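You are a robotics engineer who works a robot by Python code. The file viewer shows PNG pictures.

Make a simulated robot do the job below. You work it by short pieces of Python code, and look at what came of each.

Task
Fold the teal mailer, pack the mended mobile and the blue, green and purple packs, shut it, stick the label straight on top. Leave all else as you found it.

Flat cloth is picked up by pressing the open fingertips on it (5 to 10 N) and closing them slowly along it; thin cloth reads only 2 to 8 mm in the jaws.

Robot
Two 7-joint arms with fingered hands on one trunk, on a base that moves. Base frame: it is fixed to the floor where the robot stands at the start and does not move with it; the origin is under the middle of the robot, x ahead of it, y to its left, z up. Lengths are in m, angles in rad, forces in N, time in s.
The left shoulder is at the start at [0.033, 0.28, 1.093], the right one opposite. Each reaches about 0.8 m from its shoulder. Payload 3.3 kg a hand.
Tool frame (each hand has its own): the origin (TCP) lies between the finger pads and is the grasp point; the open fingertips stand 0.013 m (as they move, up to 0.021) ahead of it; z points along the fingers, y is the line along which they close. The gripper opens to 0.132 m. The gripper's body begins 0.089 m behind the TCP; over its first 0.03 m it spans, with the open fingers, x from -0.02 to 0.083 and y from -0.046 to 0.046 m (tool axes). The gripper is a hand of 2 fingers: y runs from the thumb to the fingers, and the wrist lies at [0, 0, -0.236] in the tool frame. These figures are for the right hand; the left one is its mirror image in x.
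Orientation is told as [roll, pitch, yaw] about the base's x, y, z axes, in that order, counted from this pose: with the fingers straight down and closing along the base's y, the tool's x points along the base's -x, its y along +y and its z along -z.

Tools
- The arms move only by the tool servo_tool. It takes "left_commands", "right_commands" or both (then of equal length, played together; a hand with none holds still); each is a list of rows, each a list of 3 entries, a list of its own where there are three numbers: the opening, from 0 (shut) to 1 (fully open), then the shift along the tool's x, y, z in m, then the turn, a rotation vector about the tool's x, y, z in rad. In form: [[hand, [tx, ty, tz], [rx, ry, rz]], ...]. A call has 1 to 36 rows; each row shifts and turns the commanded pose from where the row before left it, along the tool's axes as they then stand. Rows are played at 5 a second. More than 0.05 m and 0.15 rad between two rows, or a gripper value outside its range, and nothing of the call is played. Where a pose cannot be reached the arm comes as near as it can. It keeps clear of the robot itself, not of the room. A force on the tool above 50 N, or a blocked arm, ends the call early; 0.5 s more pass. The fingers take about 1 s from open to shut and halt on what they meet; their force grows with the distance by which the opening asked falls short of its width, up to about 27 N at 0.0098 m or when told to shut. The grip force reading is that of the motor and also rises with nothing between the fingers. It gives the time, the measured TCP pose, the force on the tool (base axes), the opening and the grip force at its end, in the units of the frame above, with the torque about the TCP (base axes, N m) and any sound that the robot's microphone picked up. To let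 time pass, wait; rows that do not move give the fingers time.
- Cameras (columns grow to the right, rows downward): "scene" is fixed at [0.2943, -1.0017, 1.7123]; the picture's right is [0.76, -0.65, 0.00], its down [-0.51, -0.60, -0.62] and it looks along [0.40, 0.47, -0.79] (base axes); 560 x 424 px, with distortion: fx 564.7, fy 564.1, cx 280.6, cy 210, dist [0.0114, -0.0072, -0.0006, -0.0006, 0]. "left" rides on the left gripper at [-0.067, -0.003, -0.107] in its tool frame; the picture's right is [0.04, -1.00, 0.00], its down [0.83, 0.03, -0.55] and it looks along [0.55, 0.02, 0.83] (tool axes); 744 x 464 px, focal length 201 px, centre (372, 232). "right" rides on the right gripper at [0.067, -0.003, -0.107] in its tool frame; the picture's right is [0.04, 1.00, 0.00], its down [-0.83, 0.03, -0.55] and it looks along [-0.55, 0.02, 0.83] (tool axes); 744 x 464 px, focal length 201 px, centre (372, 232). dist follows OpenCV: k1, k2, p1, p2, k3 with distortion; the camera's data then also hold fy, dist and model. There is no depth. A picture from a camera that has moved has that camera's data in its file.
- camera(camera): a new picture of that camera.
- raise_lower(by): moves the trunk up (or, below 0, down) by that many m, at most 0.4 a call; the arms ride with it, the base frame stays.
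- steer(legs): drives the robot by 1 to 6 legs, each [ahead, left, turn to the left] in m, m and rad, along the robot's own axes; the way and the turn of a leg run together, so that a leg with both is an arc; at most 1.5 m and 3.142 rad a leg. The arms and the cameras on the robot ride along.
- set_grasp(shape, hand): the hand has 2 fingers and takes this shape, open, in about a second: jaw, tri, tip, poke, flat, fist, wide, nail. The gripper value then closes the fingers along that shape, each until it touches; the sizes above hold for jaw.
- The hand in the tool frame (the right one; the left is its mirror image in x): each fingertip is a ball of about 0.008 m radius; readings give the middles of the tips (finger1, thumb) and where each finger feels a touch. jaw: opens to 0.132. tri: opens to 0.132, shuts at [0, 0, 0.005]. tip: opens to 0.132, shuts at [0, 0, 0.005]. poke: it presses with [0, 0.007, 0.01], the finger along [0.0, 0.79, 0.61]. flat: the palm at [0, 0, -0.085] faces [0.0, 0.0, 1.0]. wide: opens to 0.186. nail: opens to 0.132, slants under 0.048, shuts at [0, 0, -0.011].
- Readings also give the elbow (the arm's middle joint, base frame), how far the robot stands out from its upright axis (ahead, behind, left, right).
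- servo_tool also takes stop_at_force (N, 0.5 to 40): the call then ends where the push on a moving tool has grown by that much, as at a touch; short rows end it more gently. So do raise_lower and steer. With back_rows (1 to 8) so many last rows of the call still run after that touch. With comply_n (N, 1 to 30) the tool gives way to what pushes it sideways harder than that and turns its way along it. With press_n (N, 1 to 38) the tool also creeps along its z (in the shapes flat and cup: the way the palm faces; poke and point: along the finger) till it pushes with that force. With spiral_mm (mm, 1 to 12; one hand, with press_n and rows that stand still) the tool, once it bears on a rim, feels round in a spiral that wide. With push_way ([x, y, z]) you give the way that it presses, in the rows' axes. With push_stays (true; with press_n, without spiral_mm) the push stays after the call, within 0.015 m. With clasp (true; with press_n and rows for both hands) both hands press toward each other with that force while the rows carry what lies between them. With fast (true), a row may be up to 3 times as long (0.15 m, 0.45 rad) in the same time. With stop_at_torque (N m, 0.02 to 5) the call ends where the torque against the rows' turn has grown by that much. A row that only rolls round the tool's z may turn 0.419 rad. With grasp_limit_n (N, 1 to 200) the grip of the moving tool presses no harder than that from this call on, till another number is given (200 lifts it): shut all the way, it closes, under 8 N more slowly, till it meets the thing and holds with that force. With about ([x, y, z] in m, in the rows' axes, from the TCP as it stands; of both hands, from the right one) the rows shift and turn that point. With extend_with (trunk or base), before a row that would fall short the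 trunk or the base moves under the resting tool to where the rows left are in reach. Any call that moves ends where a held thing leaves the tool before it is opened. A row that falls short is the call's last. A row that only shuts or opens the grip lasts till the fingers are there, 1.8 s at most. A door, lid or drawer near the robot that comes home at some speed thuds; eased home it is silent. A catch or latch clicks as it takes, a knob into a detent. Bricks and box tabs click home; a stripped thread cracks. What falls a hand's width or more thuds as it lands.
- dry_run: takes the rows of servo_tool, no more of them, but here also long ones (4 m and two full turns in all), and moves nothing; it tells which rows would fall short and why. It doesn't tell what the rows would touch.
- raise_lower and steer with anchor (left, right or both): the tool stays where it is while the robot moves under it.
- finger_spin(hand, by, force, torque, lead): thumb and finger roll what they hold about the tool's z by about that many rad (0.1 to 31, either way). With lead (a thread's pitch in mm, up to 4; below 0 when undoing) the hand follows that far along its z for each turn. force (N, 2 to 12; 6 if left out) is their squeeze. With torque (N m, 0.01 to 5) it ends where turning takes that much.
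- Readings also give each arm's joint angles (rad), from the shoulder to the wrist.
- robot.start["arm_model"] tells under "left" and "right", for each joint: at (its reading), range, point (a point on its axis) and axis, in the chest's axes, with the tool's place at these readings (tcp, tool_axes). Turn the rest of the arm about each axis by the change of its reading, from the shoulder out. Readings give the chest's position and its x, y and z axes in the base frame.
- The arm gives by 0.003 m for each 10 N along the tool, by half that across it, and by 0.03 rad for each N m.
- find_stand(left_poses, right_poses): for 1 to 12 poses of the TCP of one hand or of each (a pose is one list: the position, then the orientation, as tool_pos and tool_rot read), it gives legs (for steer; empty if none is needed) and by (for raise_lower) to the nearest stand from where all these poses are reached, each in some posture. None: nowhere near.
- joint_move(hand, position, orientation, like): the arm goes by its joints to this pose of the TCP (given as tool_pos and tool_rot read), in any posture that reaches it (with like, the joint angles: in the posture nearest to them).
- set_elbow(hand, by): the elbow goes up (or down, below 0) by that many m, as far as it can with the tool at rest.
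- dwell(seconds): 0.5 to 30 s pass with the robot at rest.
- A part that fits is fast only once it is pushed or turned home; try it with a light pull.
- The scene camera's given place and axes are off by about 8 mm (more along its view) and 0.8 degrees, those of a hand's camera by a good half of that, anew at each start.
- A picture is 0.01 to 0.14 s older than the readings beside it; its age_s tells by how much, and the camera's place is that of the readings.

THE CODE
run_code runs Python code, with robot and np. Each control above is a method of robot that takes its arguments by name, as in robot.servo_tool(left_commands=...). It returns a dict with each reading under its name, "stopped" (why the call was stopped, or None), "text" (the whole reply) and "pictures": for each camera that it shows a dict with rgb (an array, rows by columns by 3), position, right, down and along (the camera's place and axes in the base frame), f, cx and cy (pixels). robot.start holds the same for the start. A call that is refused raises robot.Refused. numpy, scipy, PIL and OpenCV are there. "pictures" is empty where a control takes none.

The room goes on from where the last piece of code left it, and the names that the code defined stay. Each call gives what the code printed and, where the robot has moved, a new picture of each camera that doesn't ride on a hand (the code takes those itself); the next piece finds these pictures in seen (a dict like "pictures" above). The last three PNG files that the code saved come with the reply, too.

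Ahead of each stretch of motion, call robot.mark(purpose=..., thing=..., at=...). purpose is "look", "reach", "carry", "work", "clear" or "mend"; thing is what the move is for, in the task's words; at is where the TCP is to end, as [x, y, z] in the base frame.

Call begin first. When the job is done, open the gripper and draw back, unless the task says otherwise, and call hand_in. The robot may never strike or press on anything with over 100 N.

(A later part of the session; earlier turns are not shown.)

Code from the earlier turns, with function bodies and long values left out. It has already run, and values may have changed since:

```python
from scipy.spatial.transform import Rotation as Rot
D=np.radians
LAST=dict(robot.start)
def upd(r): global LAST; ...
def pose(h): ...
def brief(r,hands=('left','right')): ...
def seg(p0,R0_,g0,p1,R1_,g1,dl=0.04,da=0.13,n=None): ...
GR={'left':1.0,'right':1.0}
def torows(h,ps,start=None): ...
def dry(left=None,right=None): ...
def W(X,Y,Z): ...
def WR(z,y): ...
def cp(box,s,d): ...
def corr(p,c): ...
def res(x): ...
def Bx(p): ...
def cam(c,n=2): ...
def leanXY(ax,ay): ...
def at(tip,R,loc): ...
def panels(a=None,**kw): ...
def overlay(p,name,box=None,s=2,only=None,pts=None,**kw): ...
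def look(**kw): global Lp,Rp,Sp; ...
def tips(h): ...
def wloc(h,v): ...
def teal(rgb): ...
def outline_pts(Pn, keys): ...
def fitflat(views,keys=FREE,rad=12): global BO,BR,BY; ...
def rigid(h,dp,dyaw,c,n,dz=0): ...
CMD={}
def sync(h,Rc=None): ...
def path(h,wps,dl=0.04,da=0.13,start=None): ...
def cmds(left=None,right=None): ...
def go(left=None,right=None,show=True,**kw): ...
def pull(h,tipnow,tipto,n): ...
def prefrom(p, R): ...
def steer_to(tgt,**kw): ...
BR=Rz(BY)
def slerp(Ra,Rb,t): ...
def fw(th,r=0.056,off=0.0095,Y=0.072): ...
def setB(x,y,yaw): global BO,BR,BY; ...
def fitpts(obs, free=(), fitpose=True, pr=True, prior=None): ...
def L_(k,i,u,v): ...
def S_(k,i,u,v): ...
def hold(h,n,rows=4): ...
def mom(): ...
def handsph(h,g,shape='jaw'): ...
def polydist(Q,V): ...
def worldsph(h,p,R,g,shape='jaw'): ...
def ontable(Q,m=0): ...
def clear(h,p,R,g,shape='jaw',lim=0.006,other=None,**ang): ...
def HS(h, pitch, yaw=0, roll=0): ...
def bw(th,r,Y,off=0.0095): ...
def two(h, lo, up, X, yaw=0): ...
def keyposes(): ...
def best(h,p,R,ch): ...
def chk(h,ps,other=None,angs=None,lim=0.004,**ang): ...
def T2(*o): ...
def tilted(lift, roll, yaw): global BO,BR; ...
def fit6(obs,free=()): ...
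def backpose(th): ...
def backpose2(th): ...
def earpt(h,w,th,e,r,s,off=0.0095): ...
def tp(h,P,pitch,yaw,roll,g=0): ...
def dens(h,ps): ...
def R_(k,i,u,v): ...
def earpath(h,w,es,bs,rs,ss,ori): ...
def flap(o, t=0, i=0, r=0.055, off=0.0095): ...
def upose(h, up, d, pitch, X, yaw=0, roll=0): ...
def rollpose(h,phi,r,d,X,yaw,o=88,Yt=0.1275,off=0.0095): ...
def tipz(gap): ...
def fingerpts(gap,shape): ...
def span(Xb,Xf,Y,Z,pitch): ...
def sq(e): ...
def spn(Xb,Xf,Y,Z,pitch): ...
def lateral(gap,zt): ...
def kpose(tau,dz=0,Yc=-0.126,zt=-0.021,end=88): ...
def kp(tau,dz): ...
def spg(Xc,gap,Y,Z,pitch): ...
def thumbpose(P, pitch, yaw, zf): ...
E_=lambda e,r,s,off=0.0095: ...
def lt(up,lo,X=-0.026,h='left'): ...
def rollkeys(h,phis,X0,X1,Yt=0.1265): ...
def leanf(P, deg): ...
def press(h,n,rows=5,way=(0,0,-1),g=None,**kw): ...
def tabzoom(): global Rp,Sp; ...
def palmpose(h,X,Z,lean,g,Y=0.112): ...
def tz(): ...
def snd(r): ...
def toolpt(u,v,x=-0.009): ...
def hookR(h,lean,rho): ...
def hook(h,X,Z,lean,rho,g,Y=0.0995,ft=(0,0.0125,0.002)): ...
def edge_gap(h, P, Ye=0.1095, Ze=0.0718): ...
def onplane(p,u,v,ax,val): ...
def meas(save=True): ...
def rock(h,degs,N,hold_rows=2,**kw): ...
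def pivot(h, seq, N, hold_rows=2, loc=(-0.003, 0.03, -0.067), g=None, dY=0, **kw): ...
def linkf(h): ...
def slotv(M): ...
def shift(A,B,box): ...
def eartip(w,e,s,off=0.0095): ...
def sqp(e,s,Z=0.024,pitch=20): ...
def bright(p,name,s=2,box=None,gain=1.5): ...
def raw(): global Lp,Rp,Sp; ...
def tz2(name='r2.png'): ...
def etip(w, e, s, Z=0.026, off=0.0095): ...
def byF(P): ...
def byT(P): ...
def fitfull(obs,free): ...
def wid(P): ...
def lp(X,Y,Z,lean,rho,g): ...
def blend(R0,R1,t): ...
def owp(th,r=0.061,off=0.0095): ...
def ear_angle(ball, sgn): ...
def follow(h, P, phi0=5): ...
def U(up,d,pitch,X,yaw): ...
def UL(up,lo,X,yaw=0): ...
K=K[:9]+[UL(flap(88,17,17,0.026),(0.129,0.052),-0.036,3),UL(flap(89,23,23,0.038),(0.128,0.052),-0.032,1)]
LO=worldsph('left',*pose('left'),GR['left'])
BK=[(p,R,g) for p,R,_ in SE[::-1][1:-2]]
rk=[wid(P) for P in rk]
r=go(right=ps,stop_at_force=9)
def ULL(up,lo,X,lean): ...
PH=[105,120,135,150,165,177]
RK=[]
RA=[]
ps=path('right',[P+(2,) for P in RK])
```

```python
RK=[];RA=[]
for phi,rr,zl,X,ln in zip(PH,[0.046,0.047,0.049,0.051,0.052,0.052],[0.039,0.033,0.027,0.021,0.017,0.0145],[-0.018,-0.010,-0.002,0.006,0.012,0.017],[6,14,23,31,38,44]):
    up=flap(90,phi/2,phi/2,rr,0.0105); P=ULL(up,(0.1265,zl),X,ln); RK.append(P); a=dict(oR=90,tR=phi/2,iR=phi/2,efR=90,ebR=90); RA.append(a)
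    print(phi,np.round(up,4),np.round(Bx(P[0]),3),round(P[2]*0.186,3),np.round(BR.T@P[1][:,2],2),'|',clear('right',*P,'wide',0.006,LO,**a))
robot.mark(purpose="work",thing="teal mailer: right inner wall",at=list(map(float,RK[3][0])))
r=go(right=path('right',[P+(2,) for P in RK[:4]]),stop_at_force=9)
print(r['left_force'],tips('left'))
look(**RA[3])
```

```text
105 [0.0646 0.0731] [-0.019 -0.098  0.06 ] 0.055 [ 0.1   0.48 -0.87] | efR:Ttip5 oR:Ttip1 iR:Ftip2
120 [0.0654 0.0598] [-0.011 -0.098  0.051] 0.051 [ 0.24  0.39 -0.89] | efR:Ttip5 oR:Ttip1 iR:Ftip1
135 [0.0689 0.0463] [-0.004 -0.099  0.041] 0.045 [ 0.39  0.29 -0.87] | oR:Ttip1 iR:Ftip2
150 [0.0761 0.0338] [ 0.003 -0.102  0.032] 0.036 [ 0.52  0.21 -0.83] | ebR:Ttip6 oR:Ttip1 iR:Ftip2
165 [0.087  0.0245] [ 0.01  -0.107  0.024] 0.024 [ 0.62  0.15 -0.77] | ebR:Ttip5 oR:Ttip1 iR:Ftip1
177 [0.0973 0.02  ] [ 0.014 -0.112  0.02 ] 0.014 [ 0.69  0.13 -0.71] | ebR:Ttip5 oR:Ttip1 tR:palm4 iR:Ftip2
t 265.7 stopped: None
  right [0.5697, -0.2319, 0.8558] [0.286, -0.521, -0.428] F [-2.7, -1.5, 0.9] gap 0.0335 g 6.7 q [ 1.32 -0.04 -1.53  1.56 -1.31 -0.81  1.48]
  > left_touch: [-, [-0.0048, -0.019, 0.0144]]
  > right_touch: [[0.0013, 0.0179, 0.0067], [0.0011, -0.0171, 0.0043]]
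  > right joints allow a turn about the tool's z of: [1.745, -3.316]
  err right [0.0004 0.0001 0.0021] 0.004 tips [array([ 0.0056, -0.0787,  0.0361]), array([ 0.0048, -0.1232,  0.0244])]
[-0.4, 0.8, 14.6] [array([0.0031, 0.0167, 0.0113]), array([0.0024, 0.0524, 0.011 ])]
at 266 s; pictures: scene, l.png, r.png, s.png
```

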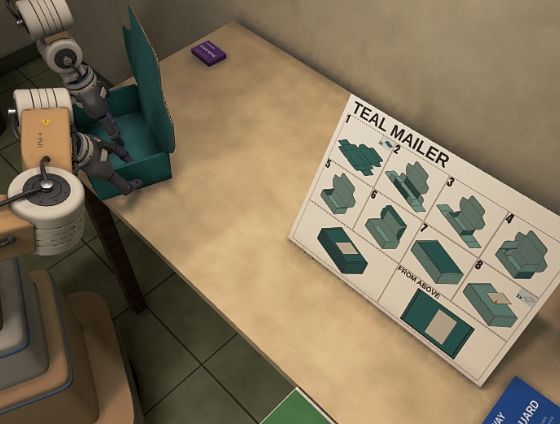

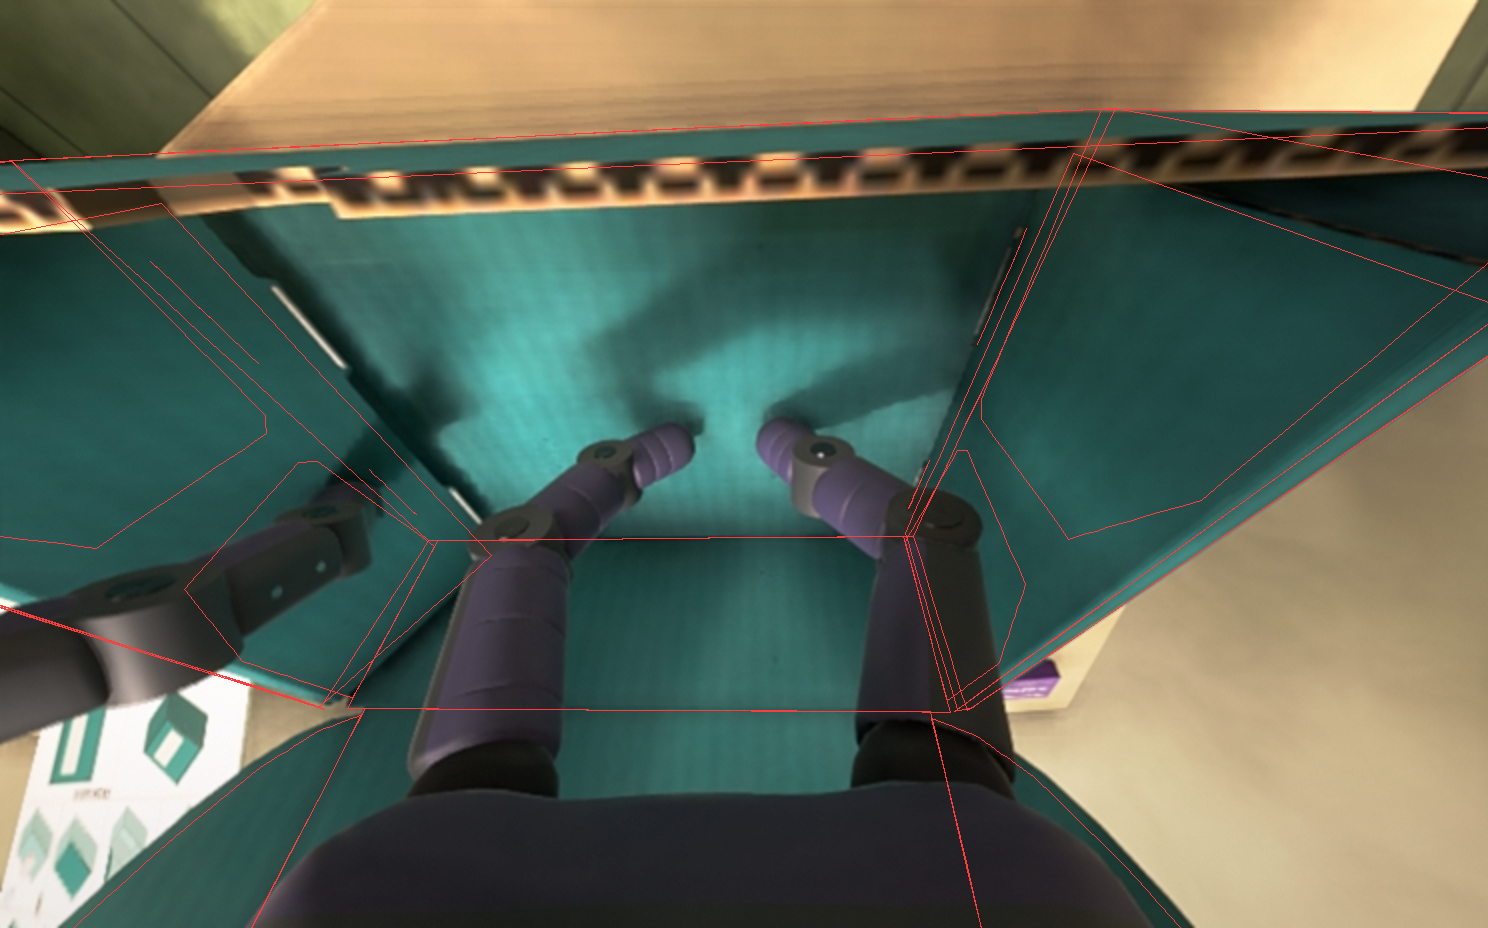

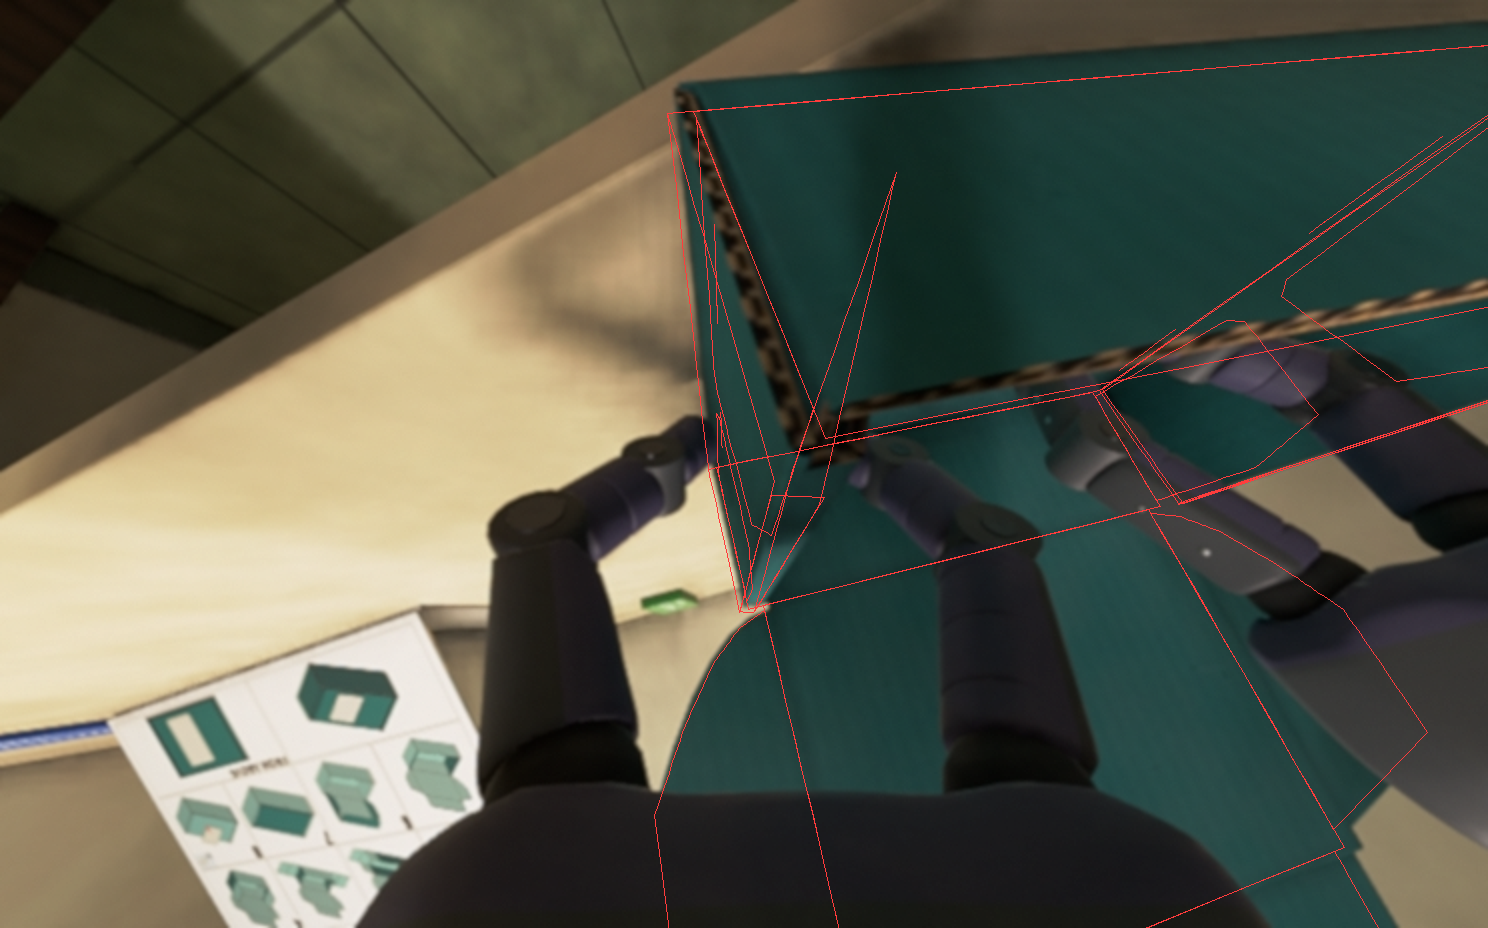

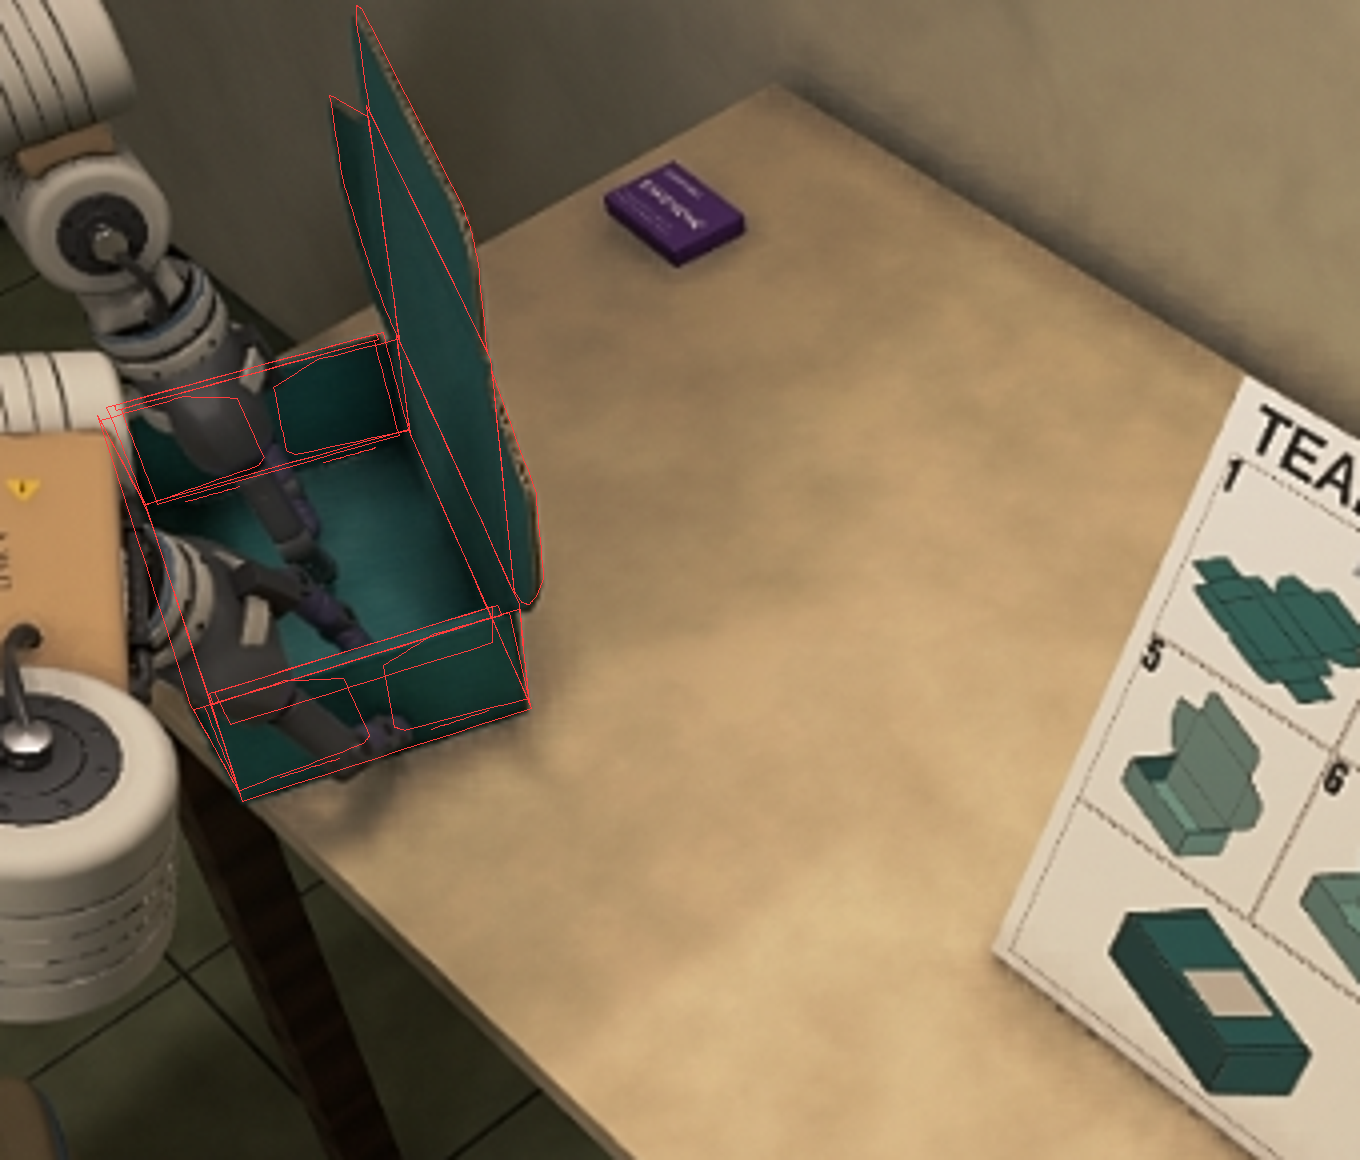

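```python
robot.mark(purpose="work",thing="teal mailer: right inner wall",at=list(map(float,RK[5][0])))
r=go(right=path('right',[P+(3,) for P in RK[4:]]),stop_at_force=10); snd(r)
print(r['left_force'],tips('left'),r['right_fingertips'])
look(oR=90,tR=88,iR=88,efR=90,ebR=90)
```

```text
t 268.1 stopped: stopped in row 5 (right hand): the force on the tool changed by as much as was asked; the commanded pose now lies on the row's line, as far along as the tool got
  right [0.5726, -0.2395, 0.849] [0.238, -0.672, -0.431] F [-3.6, -5.3, 6.9] gap 0.0241 g 25.7 q [ 1.3  -0.1  -1.61  1.55 -1.36 -0.99  1.57]
  > left_touch: [-, [-0.005, -0.0214, 0.0144]]
  > right_touch: [[-0.0003, 0.0096, 0.0026], [0.0011, -0.0099, 0.0031]]
  > right joints allow a turn about the tool's z of: [4.189, -2.094]
  > stopped in row 5 (right hand): the force on the tool changed by as much as was asked; the commanded pose now lies on the row's line, as far along as the tool got
  err right [-0.0043  0.0052  0.0068] 0.082 tips [array([ 0.0102, -0.0954,  0.0289]), array([ 0.0103, -0.1237,  0.0234])]
['left_torque: [0.34, -0.06, -0.03]', 'right_torque: [-0.03, 0.03, 0.01]']
[1.4, 0.8, 16.8] [array([0.0032, 0.0149, 0.0113]), array([0.0037, 0.0522, 0.0114])] [[-0.0009, 0.0134, 0.0013], [-0.0009, -0.0155, 0.0016]]
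at 268 s; pictures: scene, l.png, r.png, s.png
```

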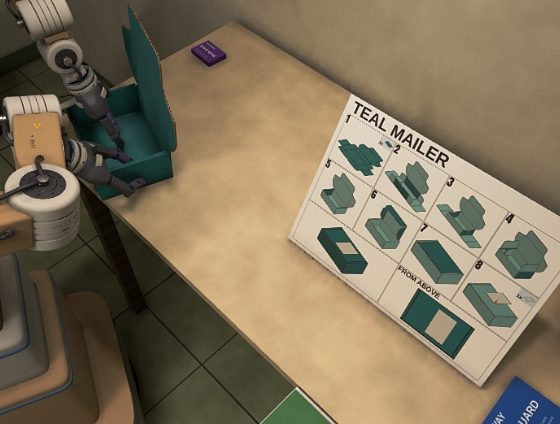

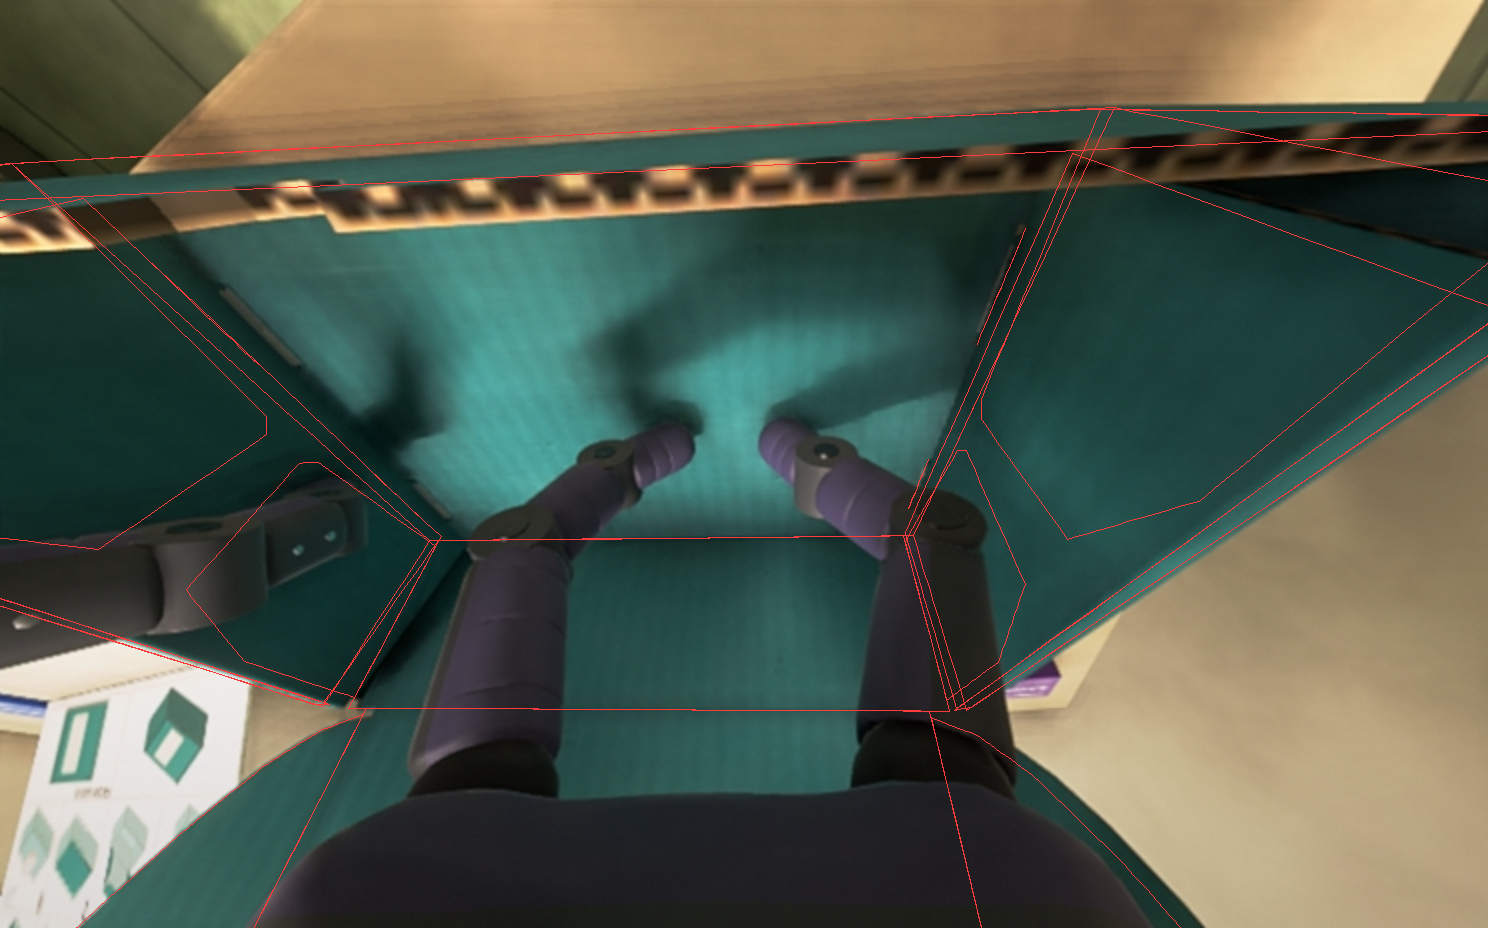

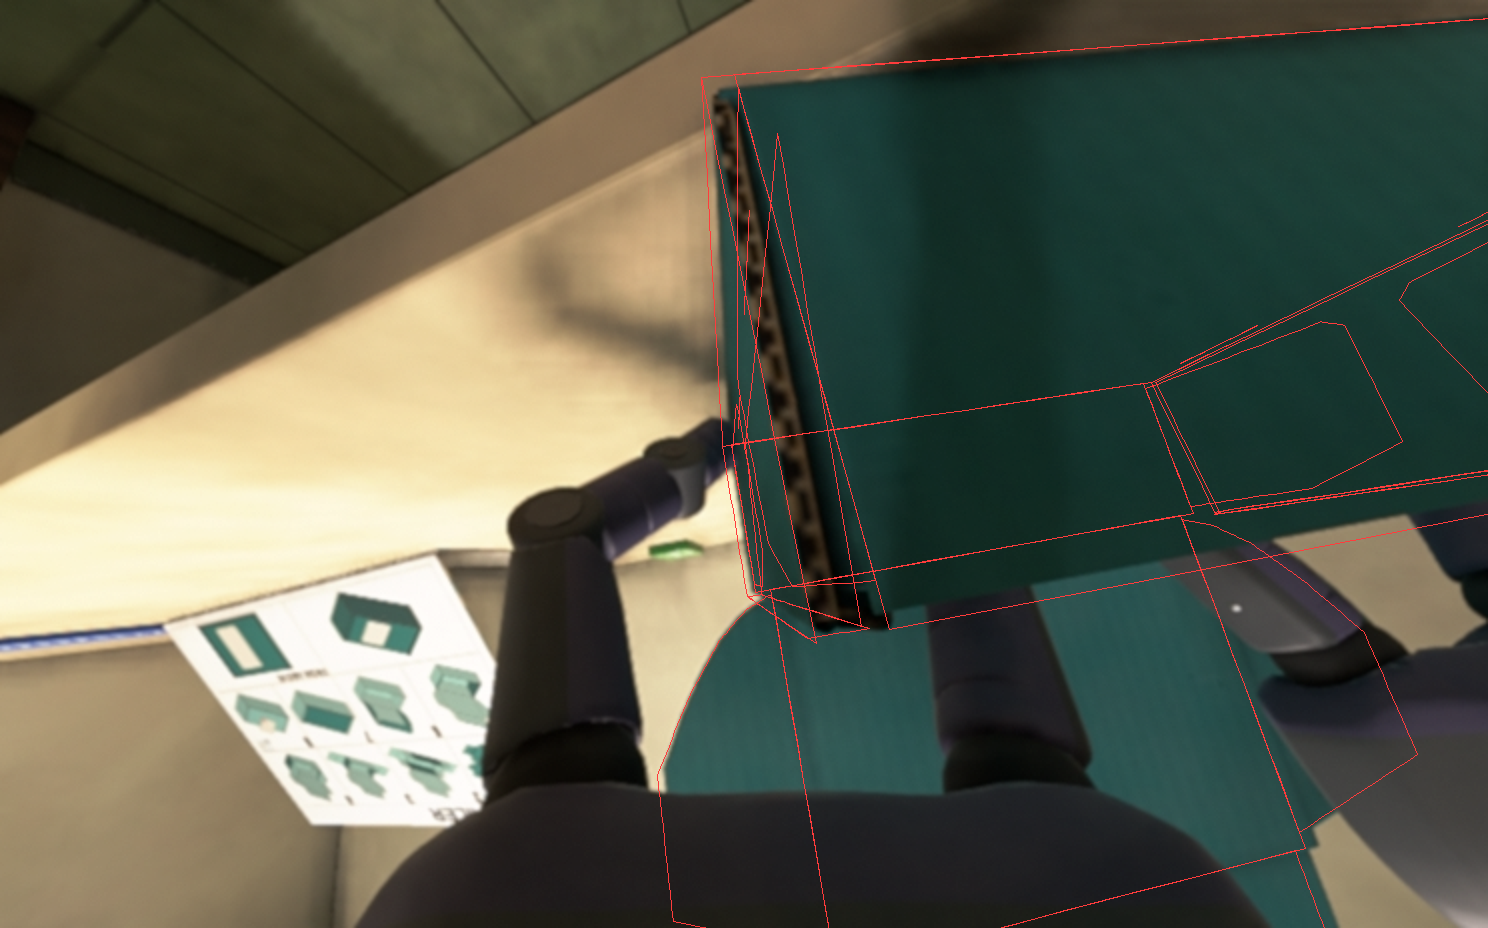

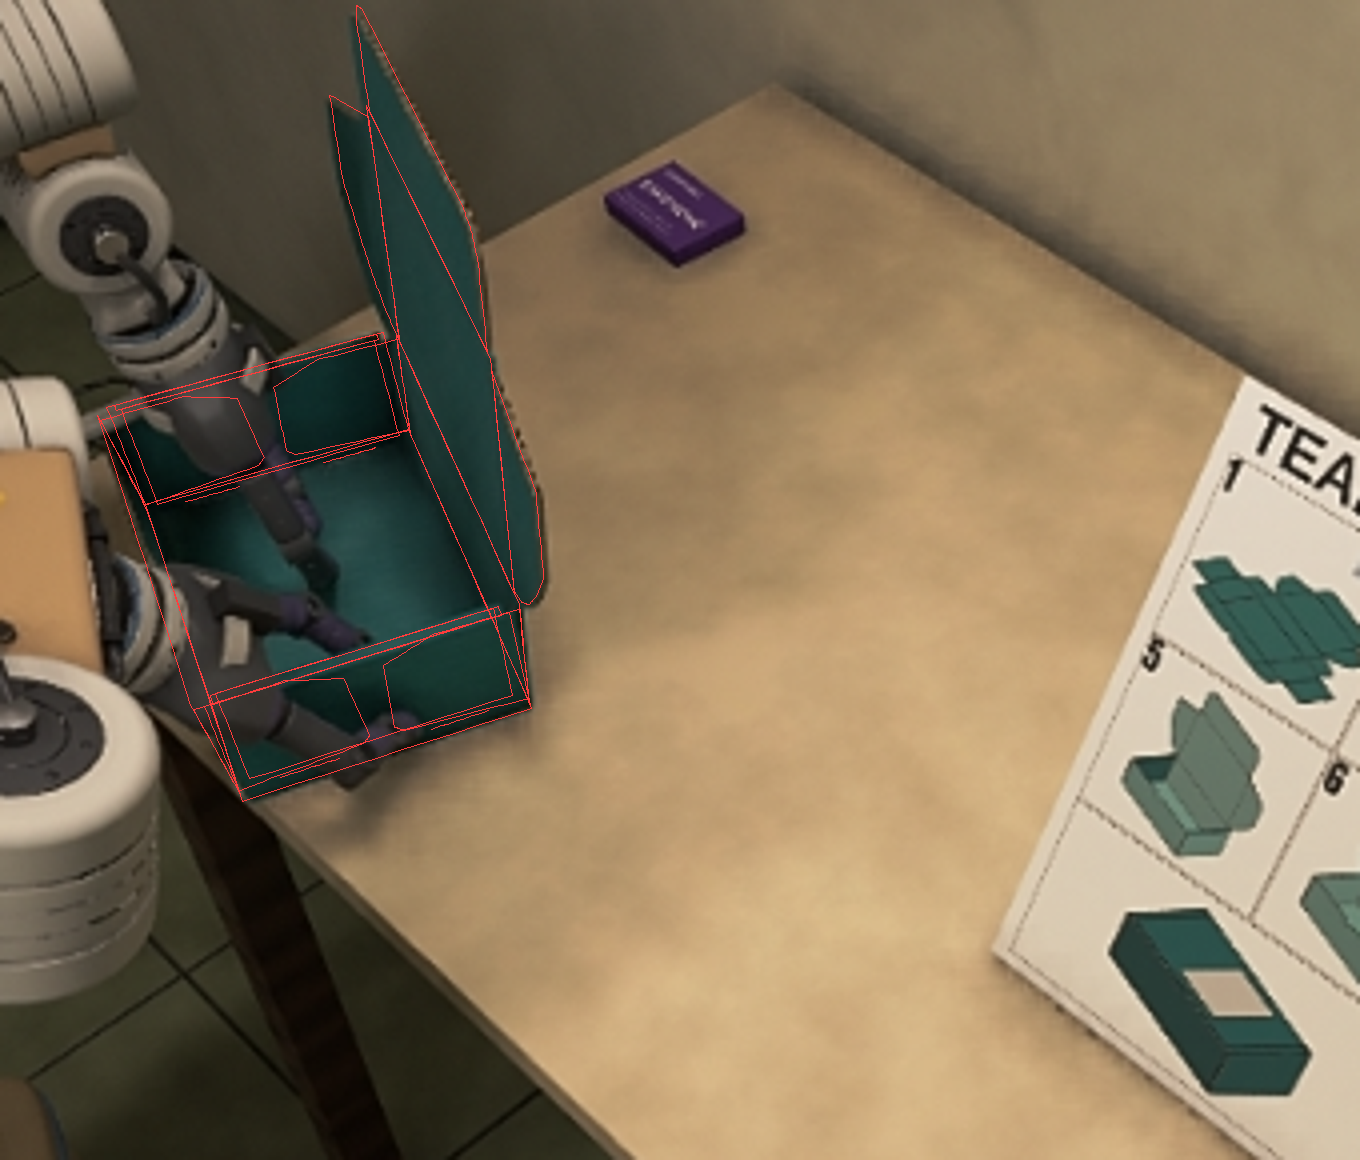

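```python
p,R=pose('right'); print(Bx(p),Bx(CMD['right'][0]),GR['right']*0.186)
Xw=BR[:,0]
R2=Rot.from_rotvec(Xw*D(4)).as_matrix()@R
print(np.round(BR.T@R[:,1],3),np.round(BR.T@R2[:,1],3))
p2=p+BR@np.array([-0.001,-0.002,0.001])
print(clear('right',p2,R2,0.008/0.186,'wide',0.006,LO,oR=90,tR=88,iR=88,efR=90,ebR=90))
r=go(right=path('right',[(p2,R2,0.0,2),(p2,R2,0.0,2)])); snd(r)
print(r['left_force'],tips('left'),r['right_fingertips'])
raw()
```

```text
[ 0.0087 -0.1086  0.0269] [ 0.0077 -0.1049  0.0236] 0.013714311243331924
[0.001 0.983 0.185] [0.001 0.968 0.253]
ebR:Ttip0 oR:Ttip-4 iR:Ftip0
t 269.5 stopped: None
  right [0.572, -0.2426, 0.8498] [0.315, -0.671, -0.481] F [-1.2, -4.0, -0.3] gap 0.0162 g 27.7 q [ 1.29 -0.03 -1.62  1.63 -1.28 -1.02  1.55]
  > left_mean force: [0.94, 1.81, 16.92]
  > left_touch: [-, [-0.0051, -0.0205, 0.0142]]
  > right_mean force: [-1.35, -3.35, -0.08]
  > right_touch: [[-0.001, 0.0043, 0.0005], [0.0004, -0.0048, 0.0029]]
  > right joints allow a turn about the tool's z of: [4.189, -2.443]
  err right [ 0.0009 -0.0015 -0.0002] 0.014 tips [array([ 0.0096, -0.1019,  0.0281]), array([ 0.0095, -0.1207,  0.0236])]
['left_torque: [0.33, -0.08, 0.01]', 'right_torque: [-0.09, -0.03, -0.01]']
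[0.0, 1.0, 15.8] [array([0.0034, 0.0168, 0.0114]), array([0.0027, 0.0532, 0.0119])] [[0.0008, 0.0097, 0.0019], [0.0007, -0.0097, 0.0018]]
at 270 s; pictures: scene, l.png, r.png, s.png
```

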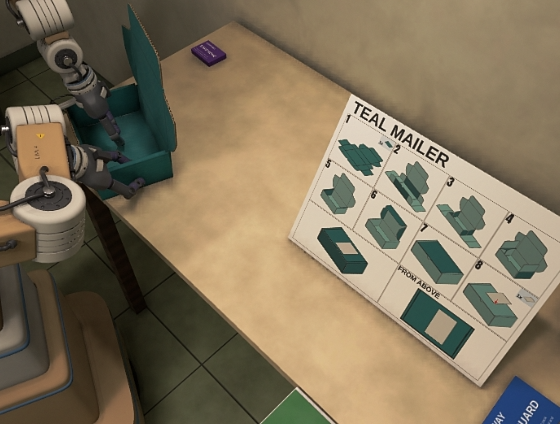

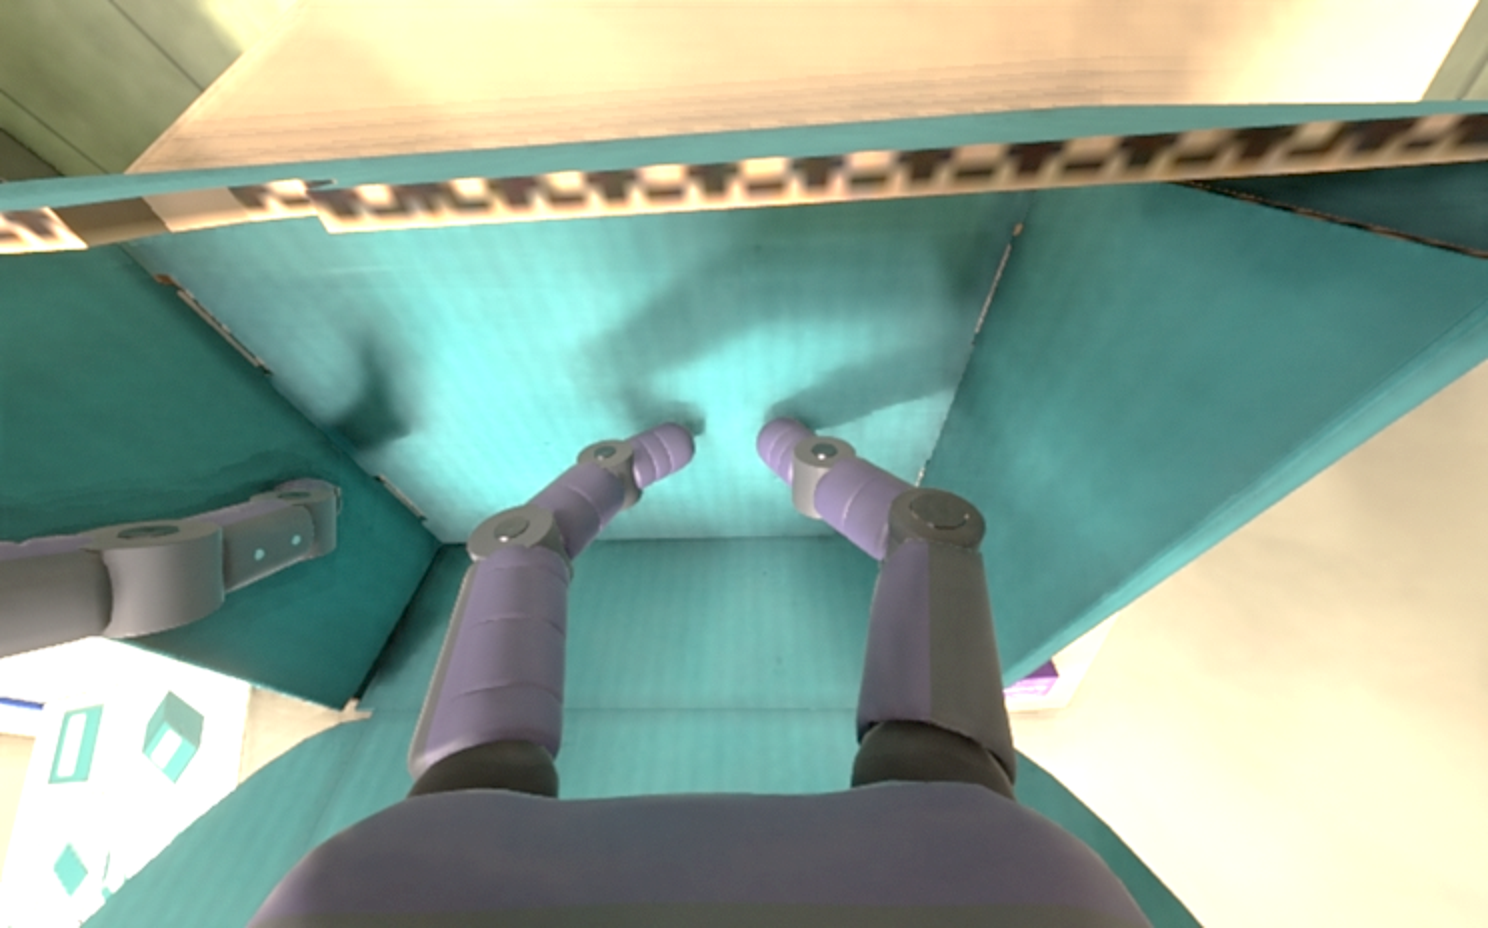

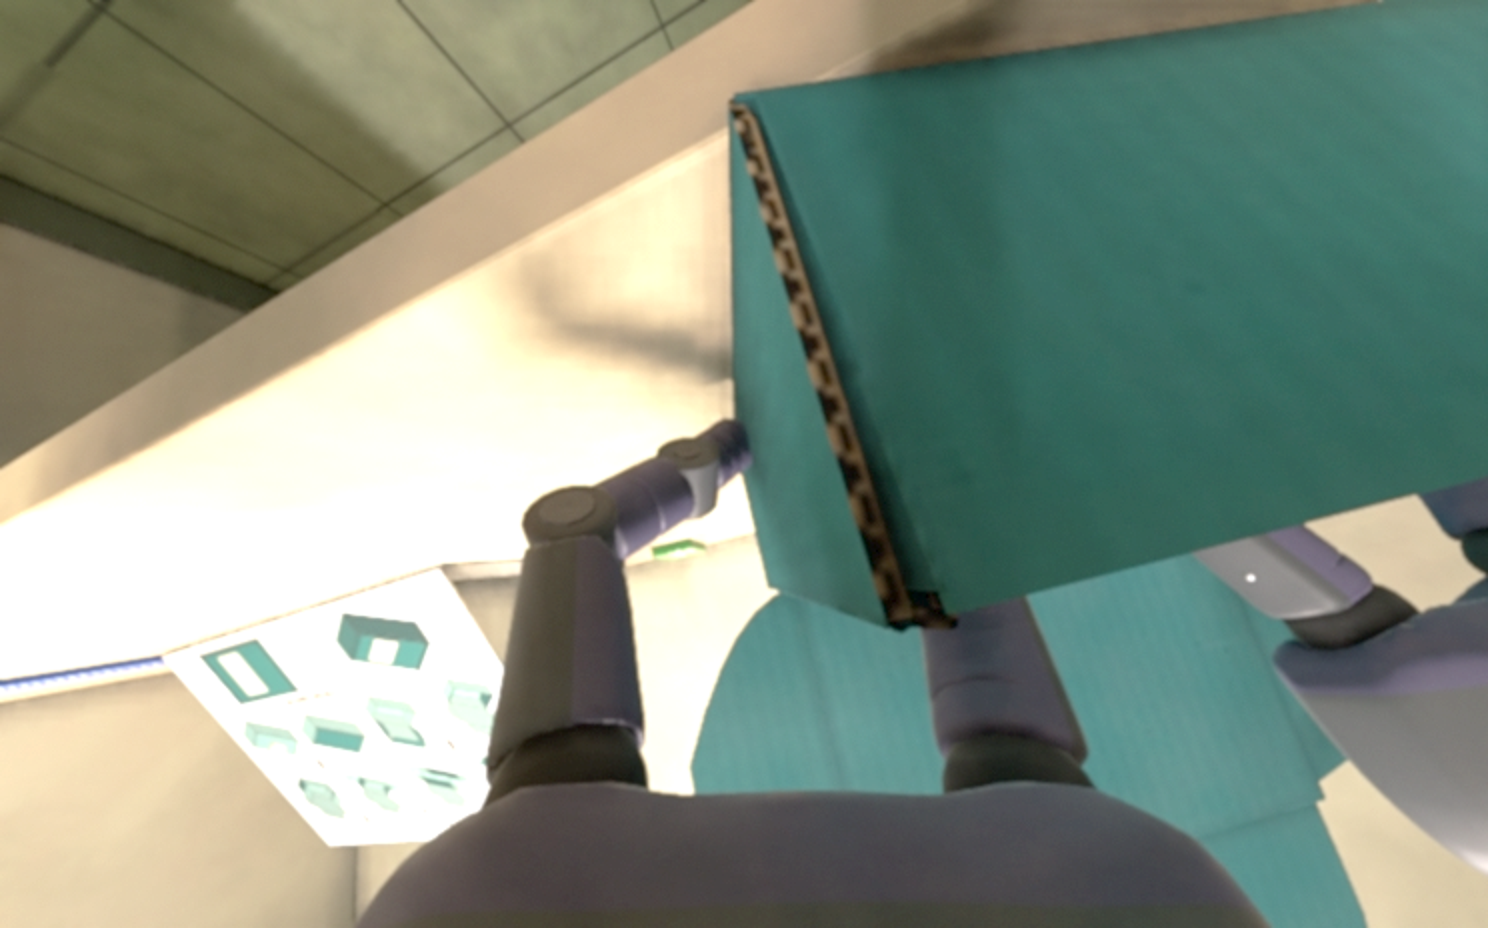

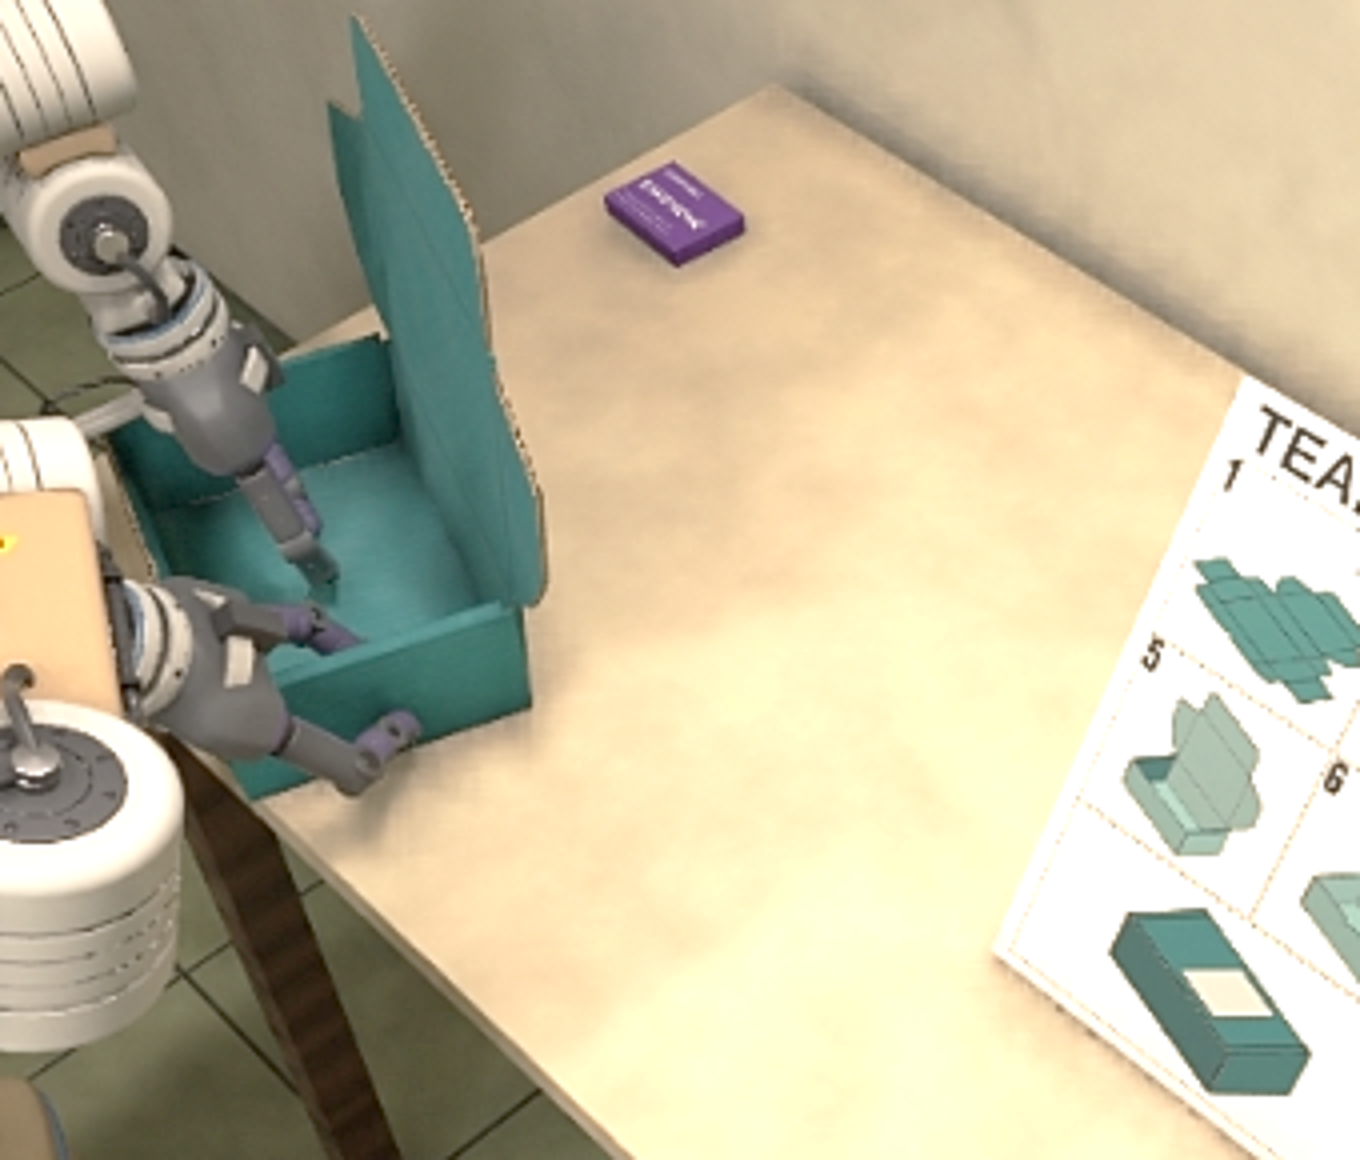

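```python
print([l for l in LAST['text'].split('\n') if 'hear' in l or 'click' in l])
robot.mark(purpose="work",thing="teal mailer: right tabs",at=list(map(float,pose('right')[0])))
r=press('right',22,rows=6,g=0.0); snd(r)
raw()
```

```text
[]
t 270.9 stopped: None
  right [0.5724, -0.2441, 0.8471] [0.325, -0.682, -0.486] F [-4.3, -6.9, 21.6] gap 0.0166 g 26.9 q [ 1.28 -0.02 -1.63  1.62 -1.23 -1.03  1.52]
  > left_mean force: [1.79, 1.5, 16.27]
  > left_touch: [-, [-0.0051, -0.0211, 0.0138]]
  > right_mean force: [-3.84, -6.27, 16.75]
  > right_touch: [[-0.001, 0.0056, 0.0013], [0.0016, -0.0051, 0.0022]]
  > right joints allow a turn about the tool's z of: [4.189, -2.269]
  > heard: click, click
[array([ 0.0103, -0.1032,  0.0255]), array([ 0.0106, -0.1227,  0.0221])] [[0.0008, 0.0097, 0.0019], [-0.0004, -0.01, 0.0009]]
['left_torque: [0.37, -0.11, -0.05]', 'right_torque: [-0.1, 0.0, 0.03]', 'heard: click, click']
at 271 s; pictures: scene, l.png, r.png, s.png
```

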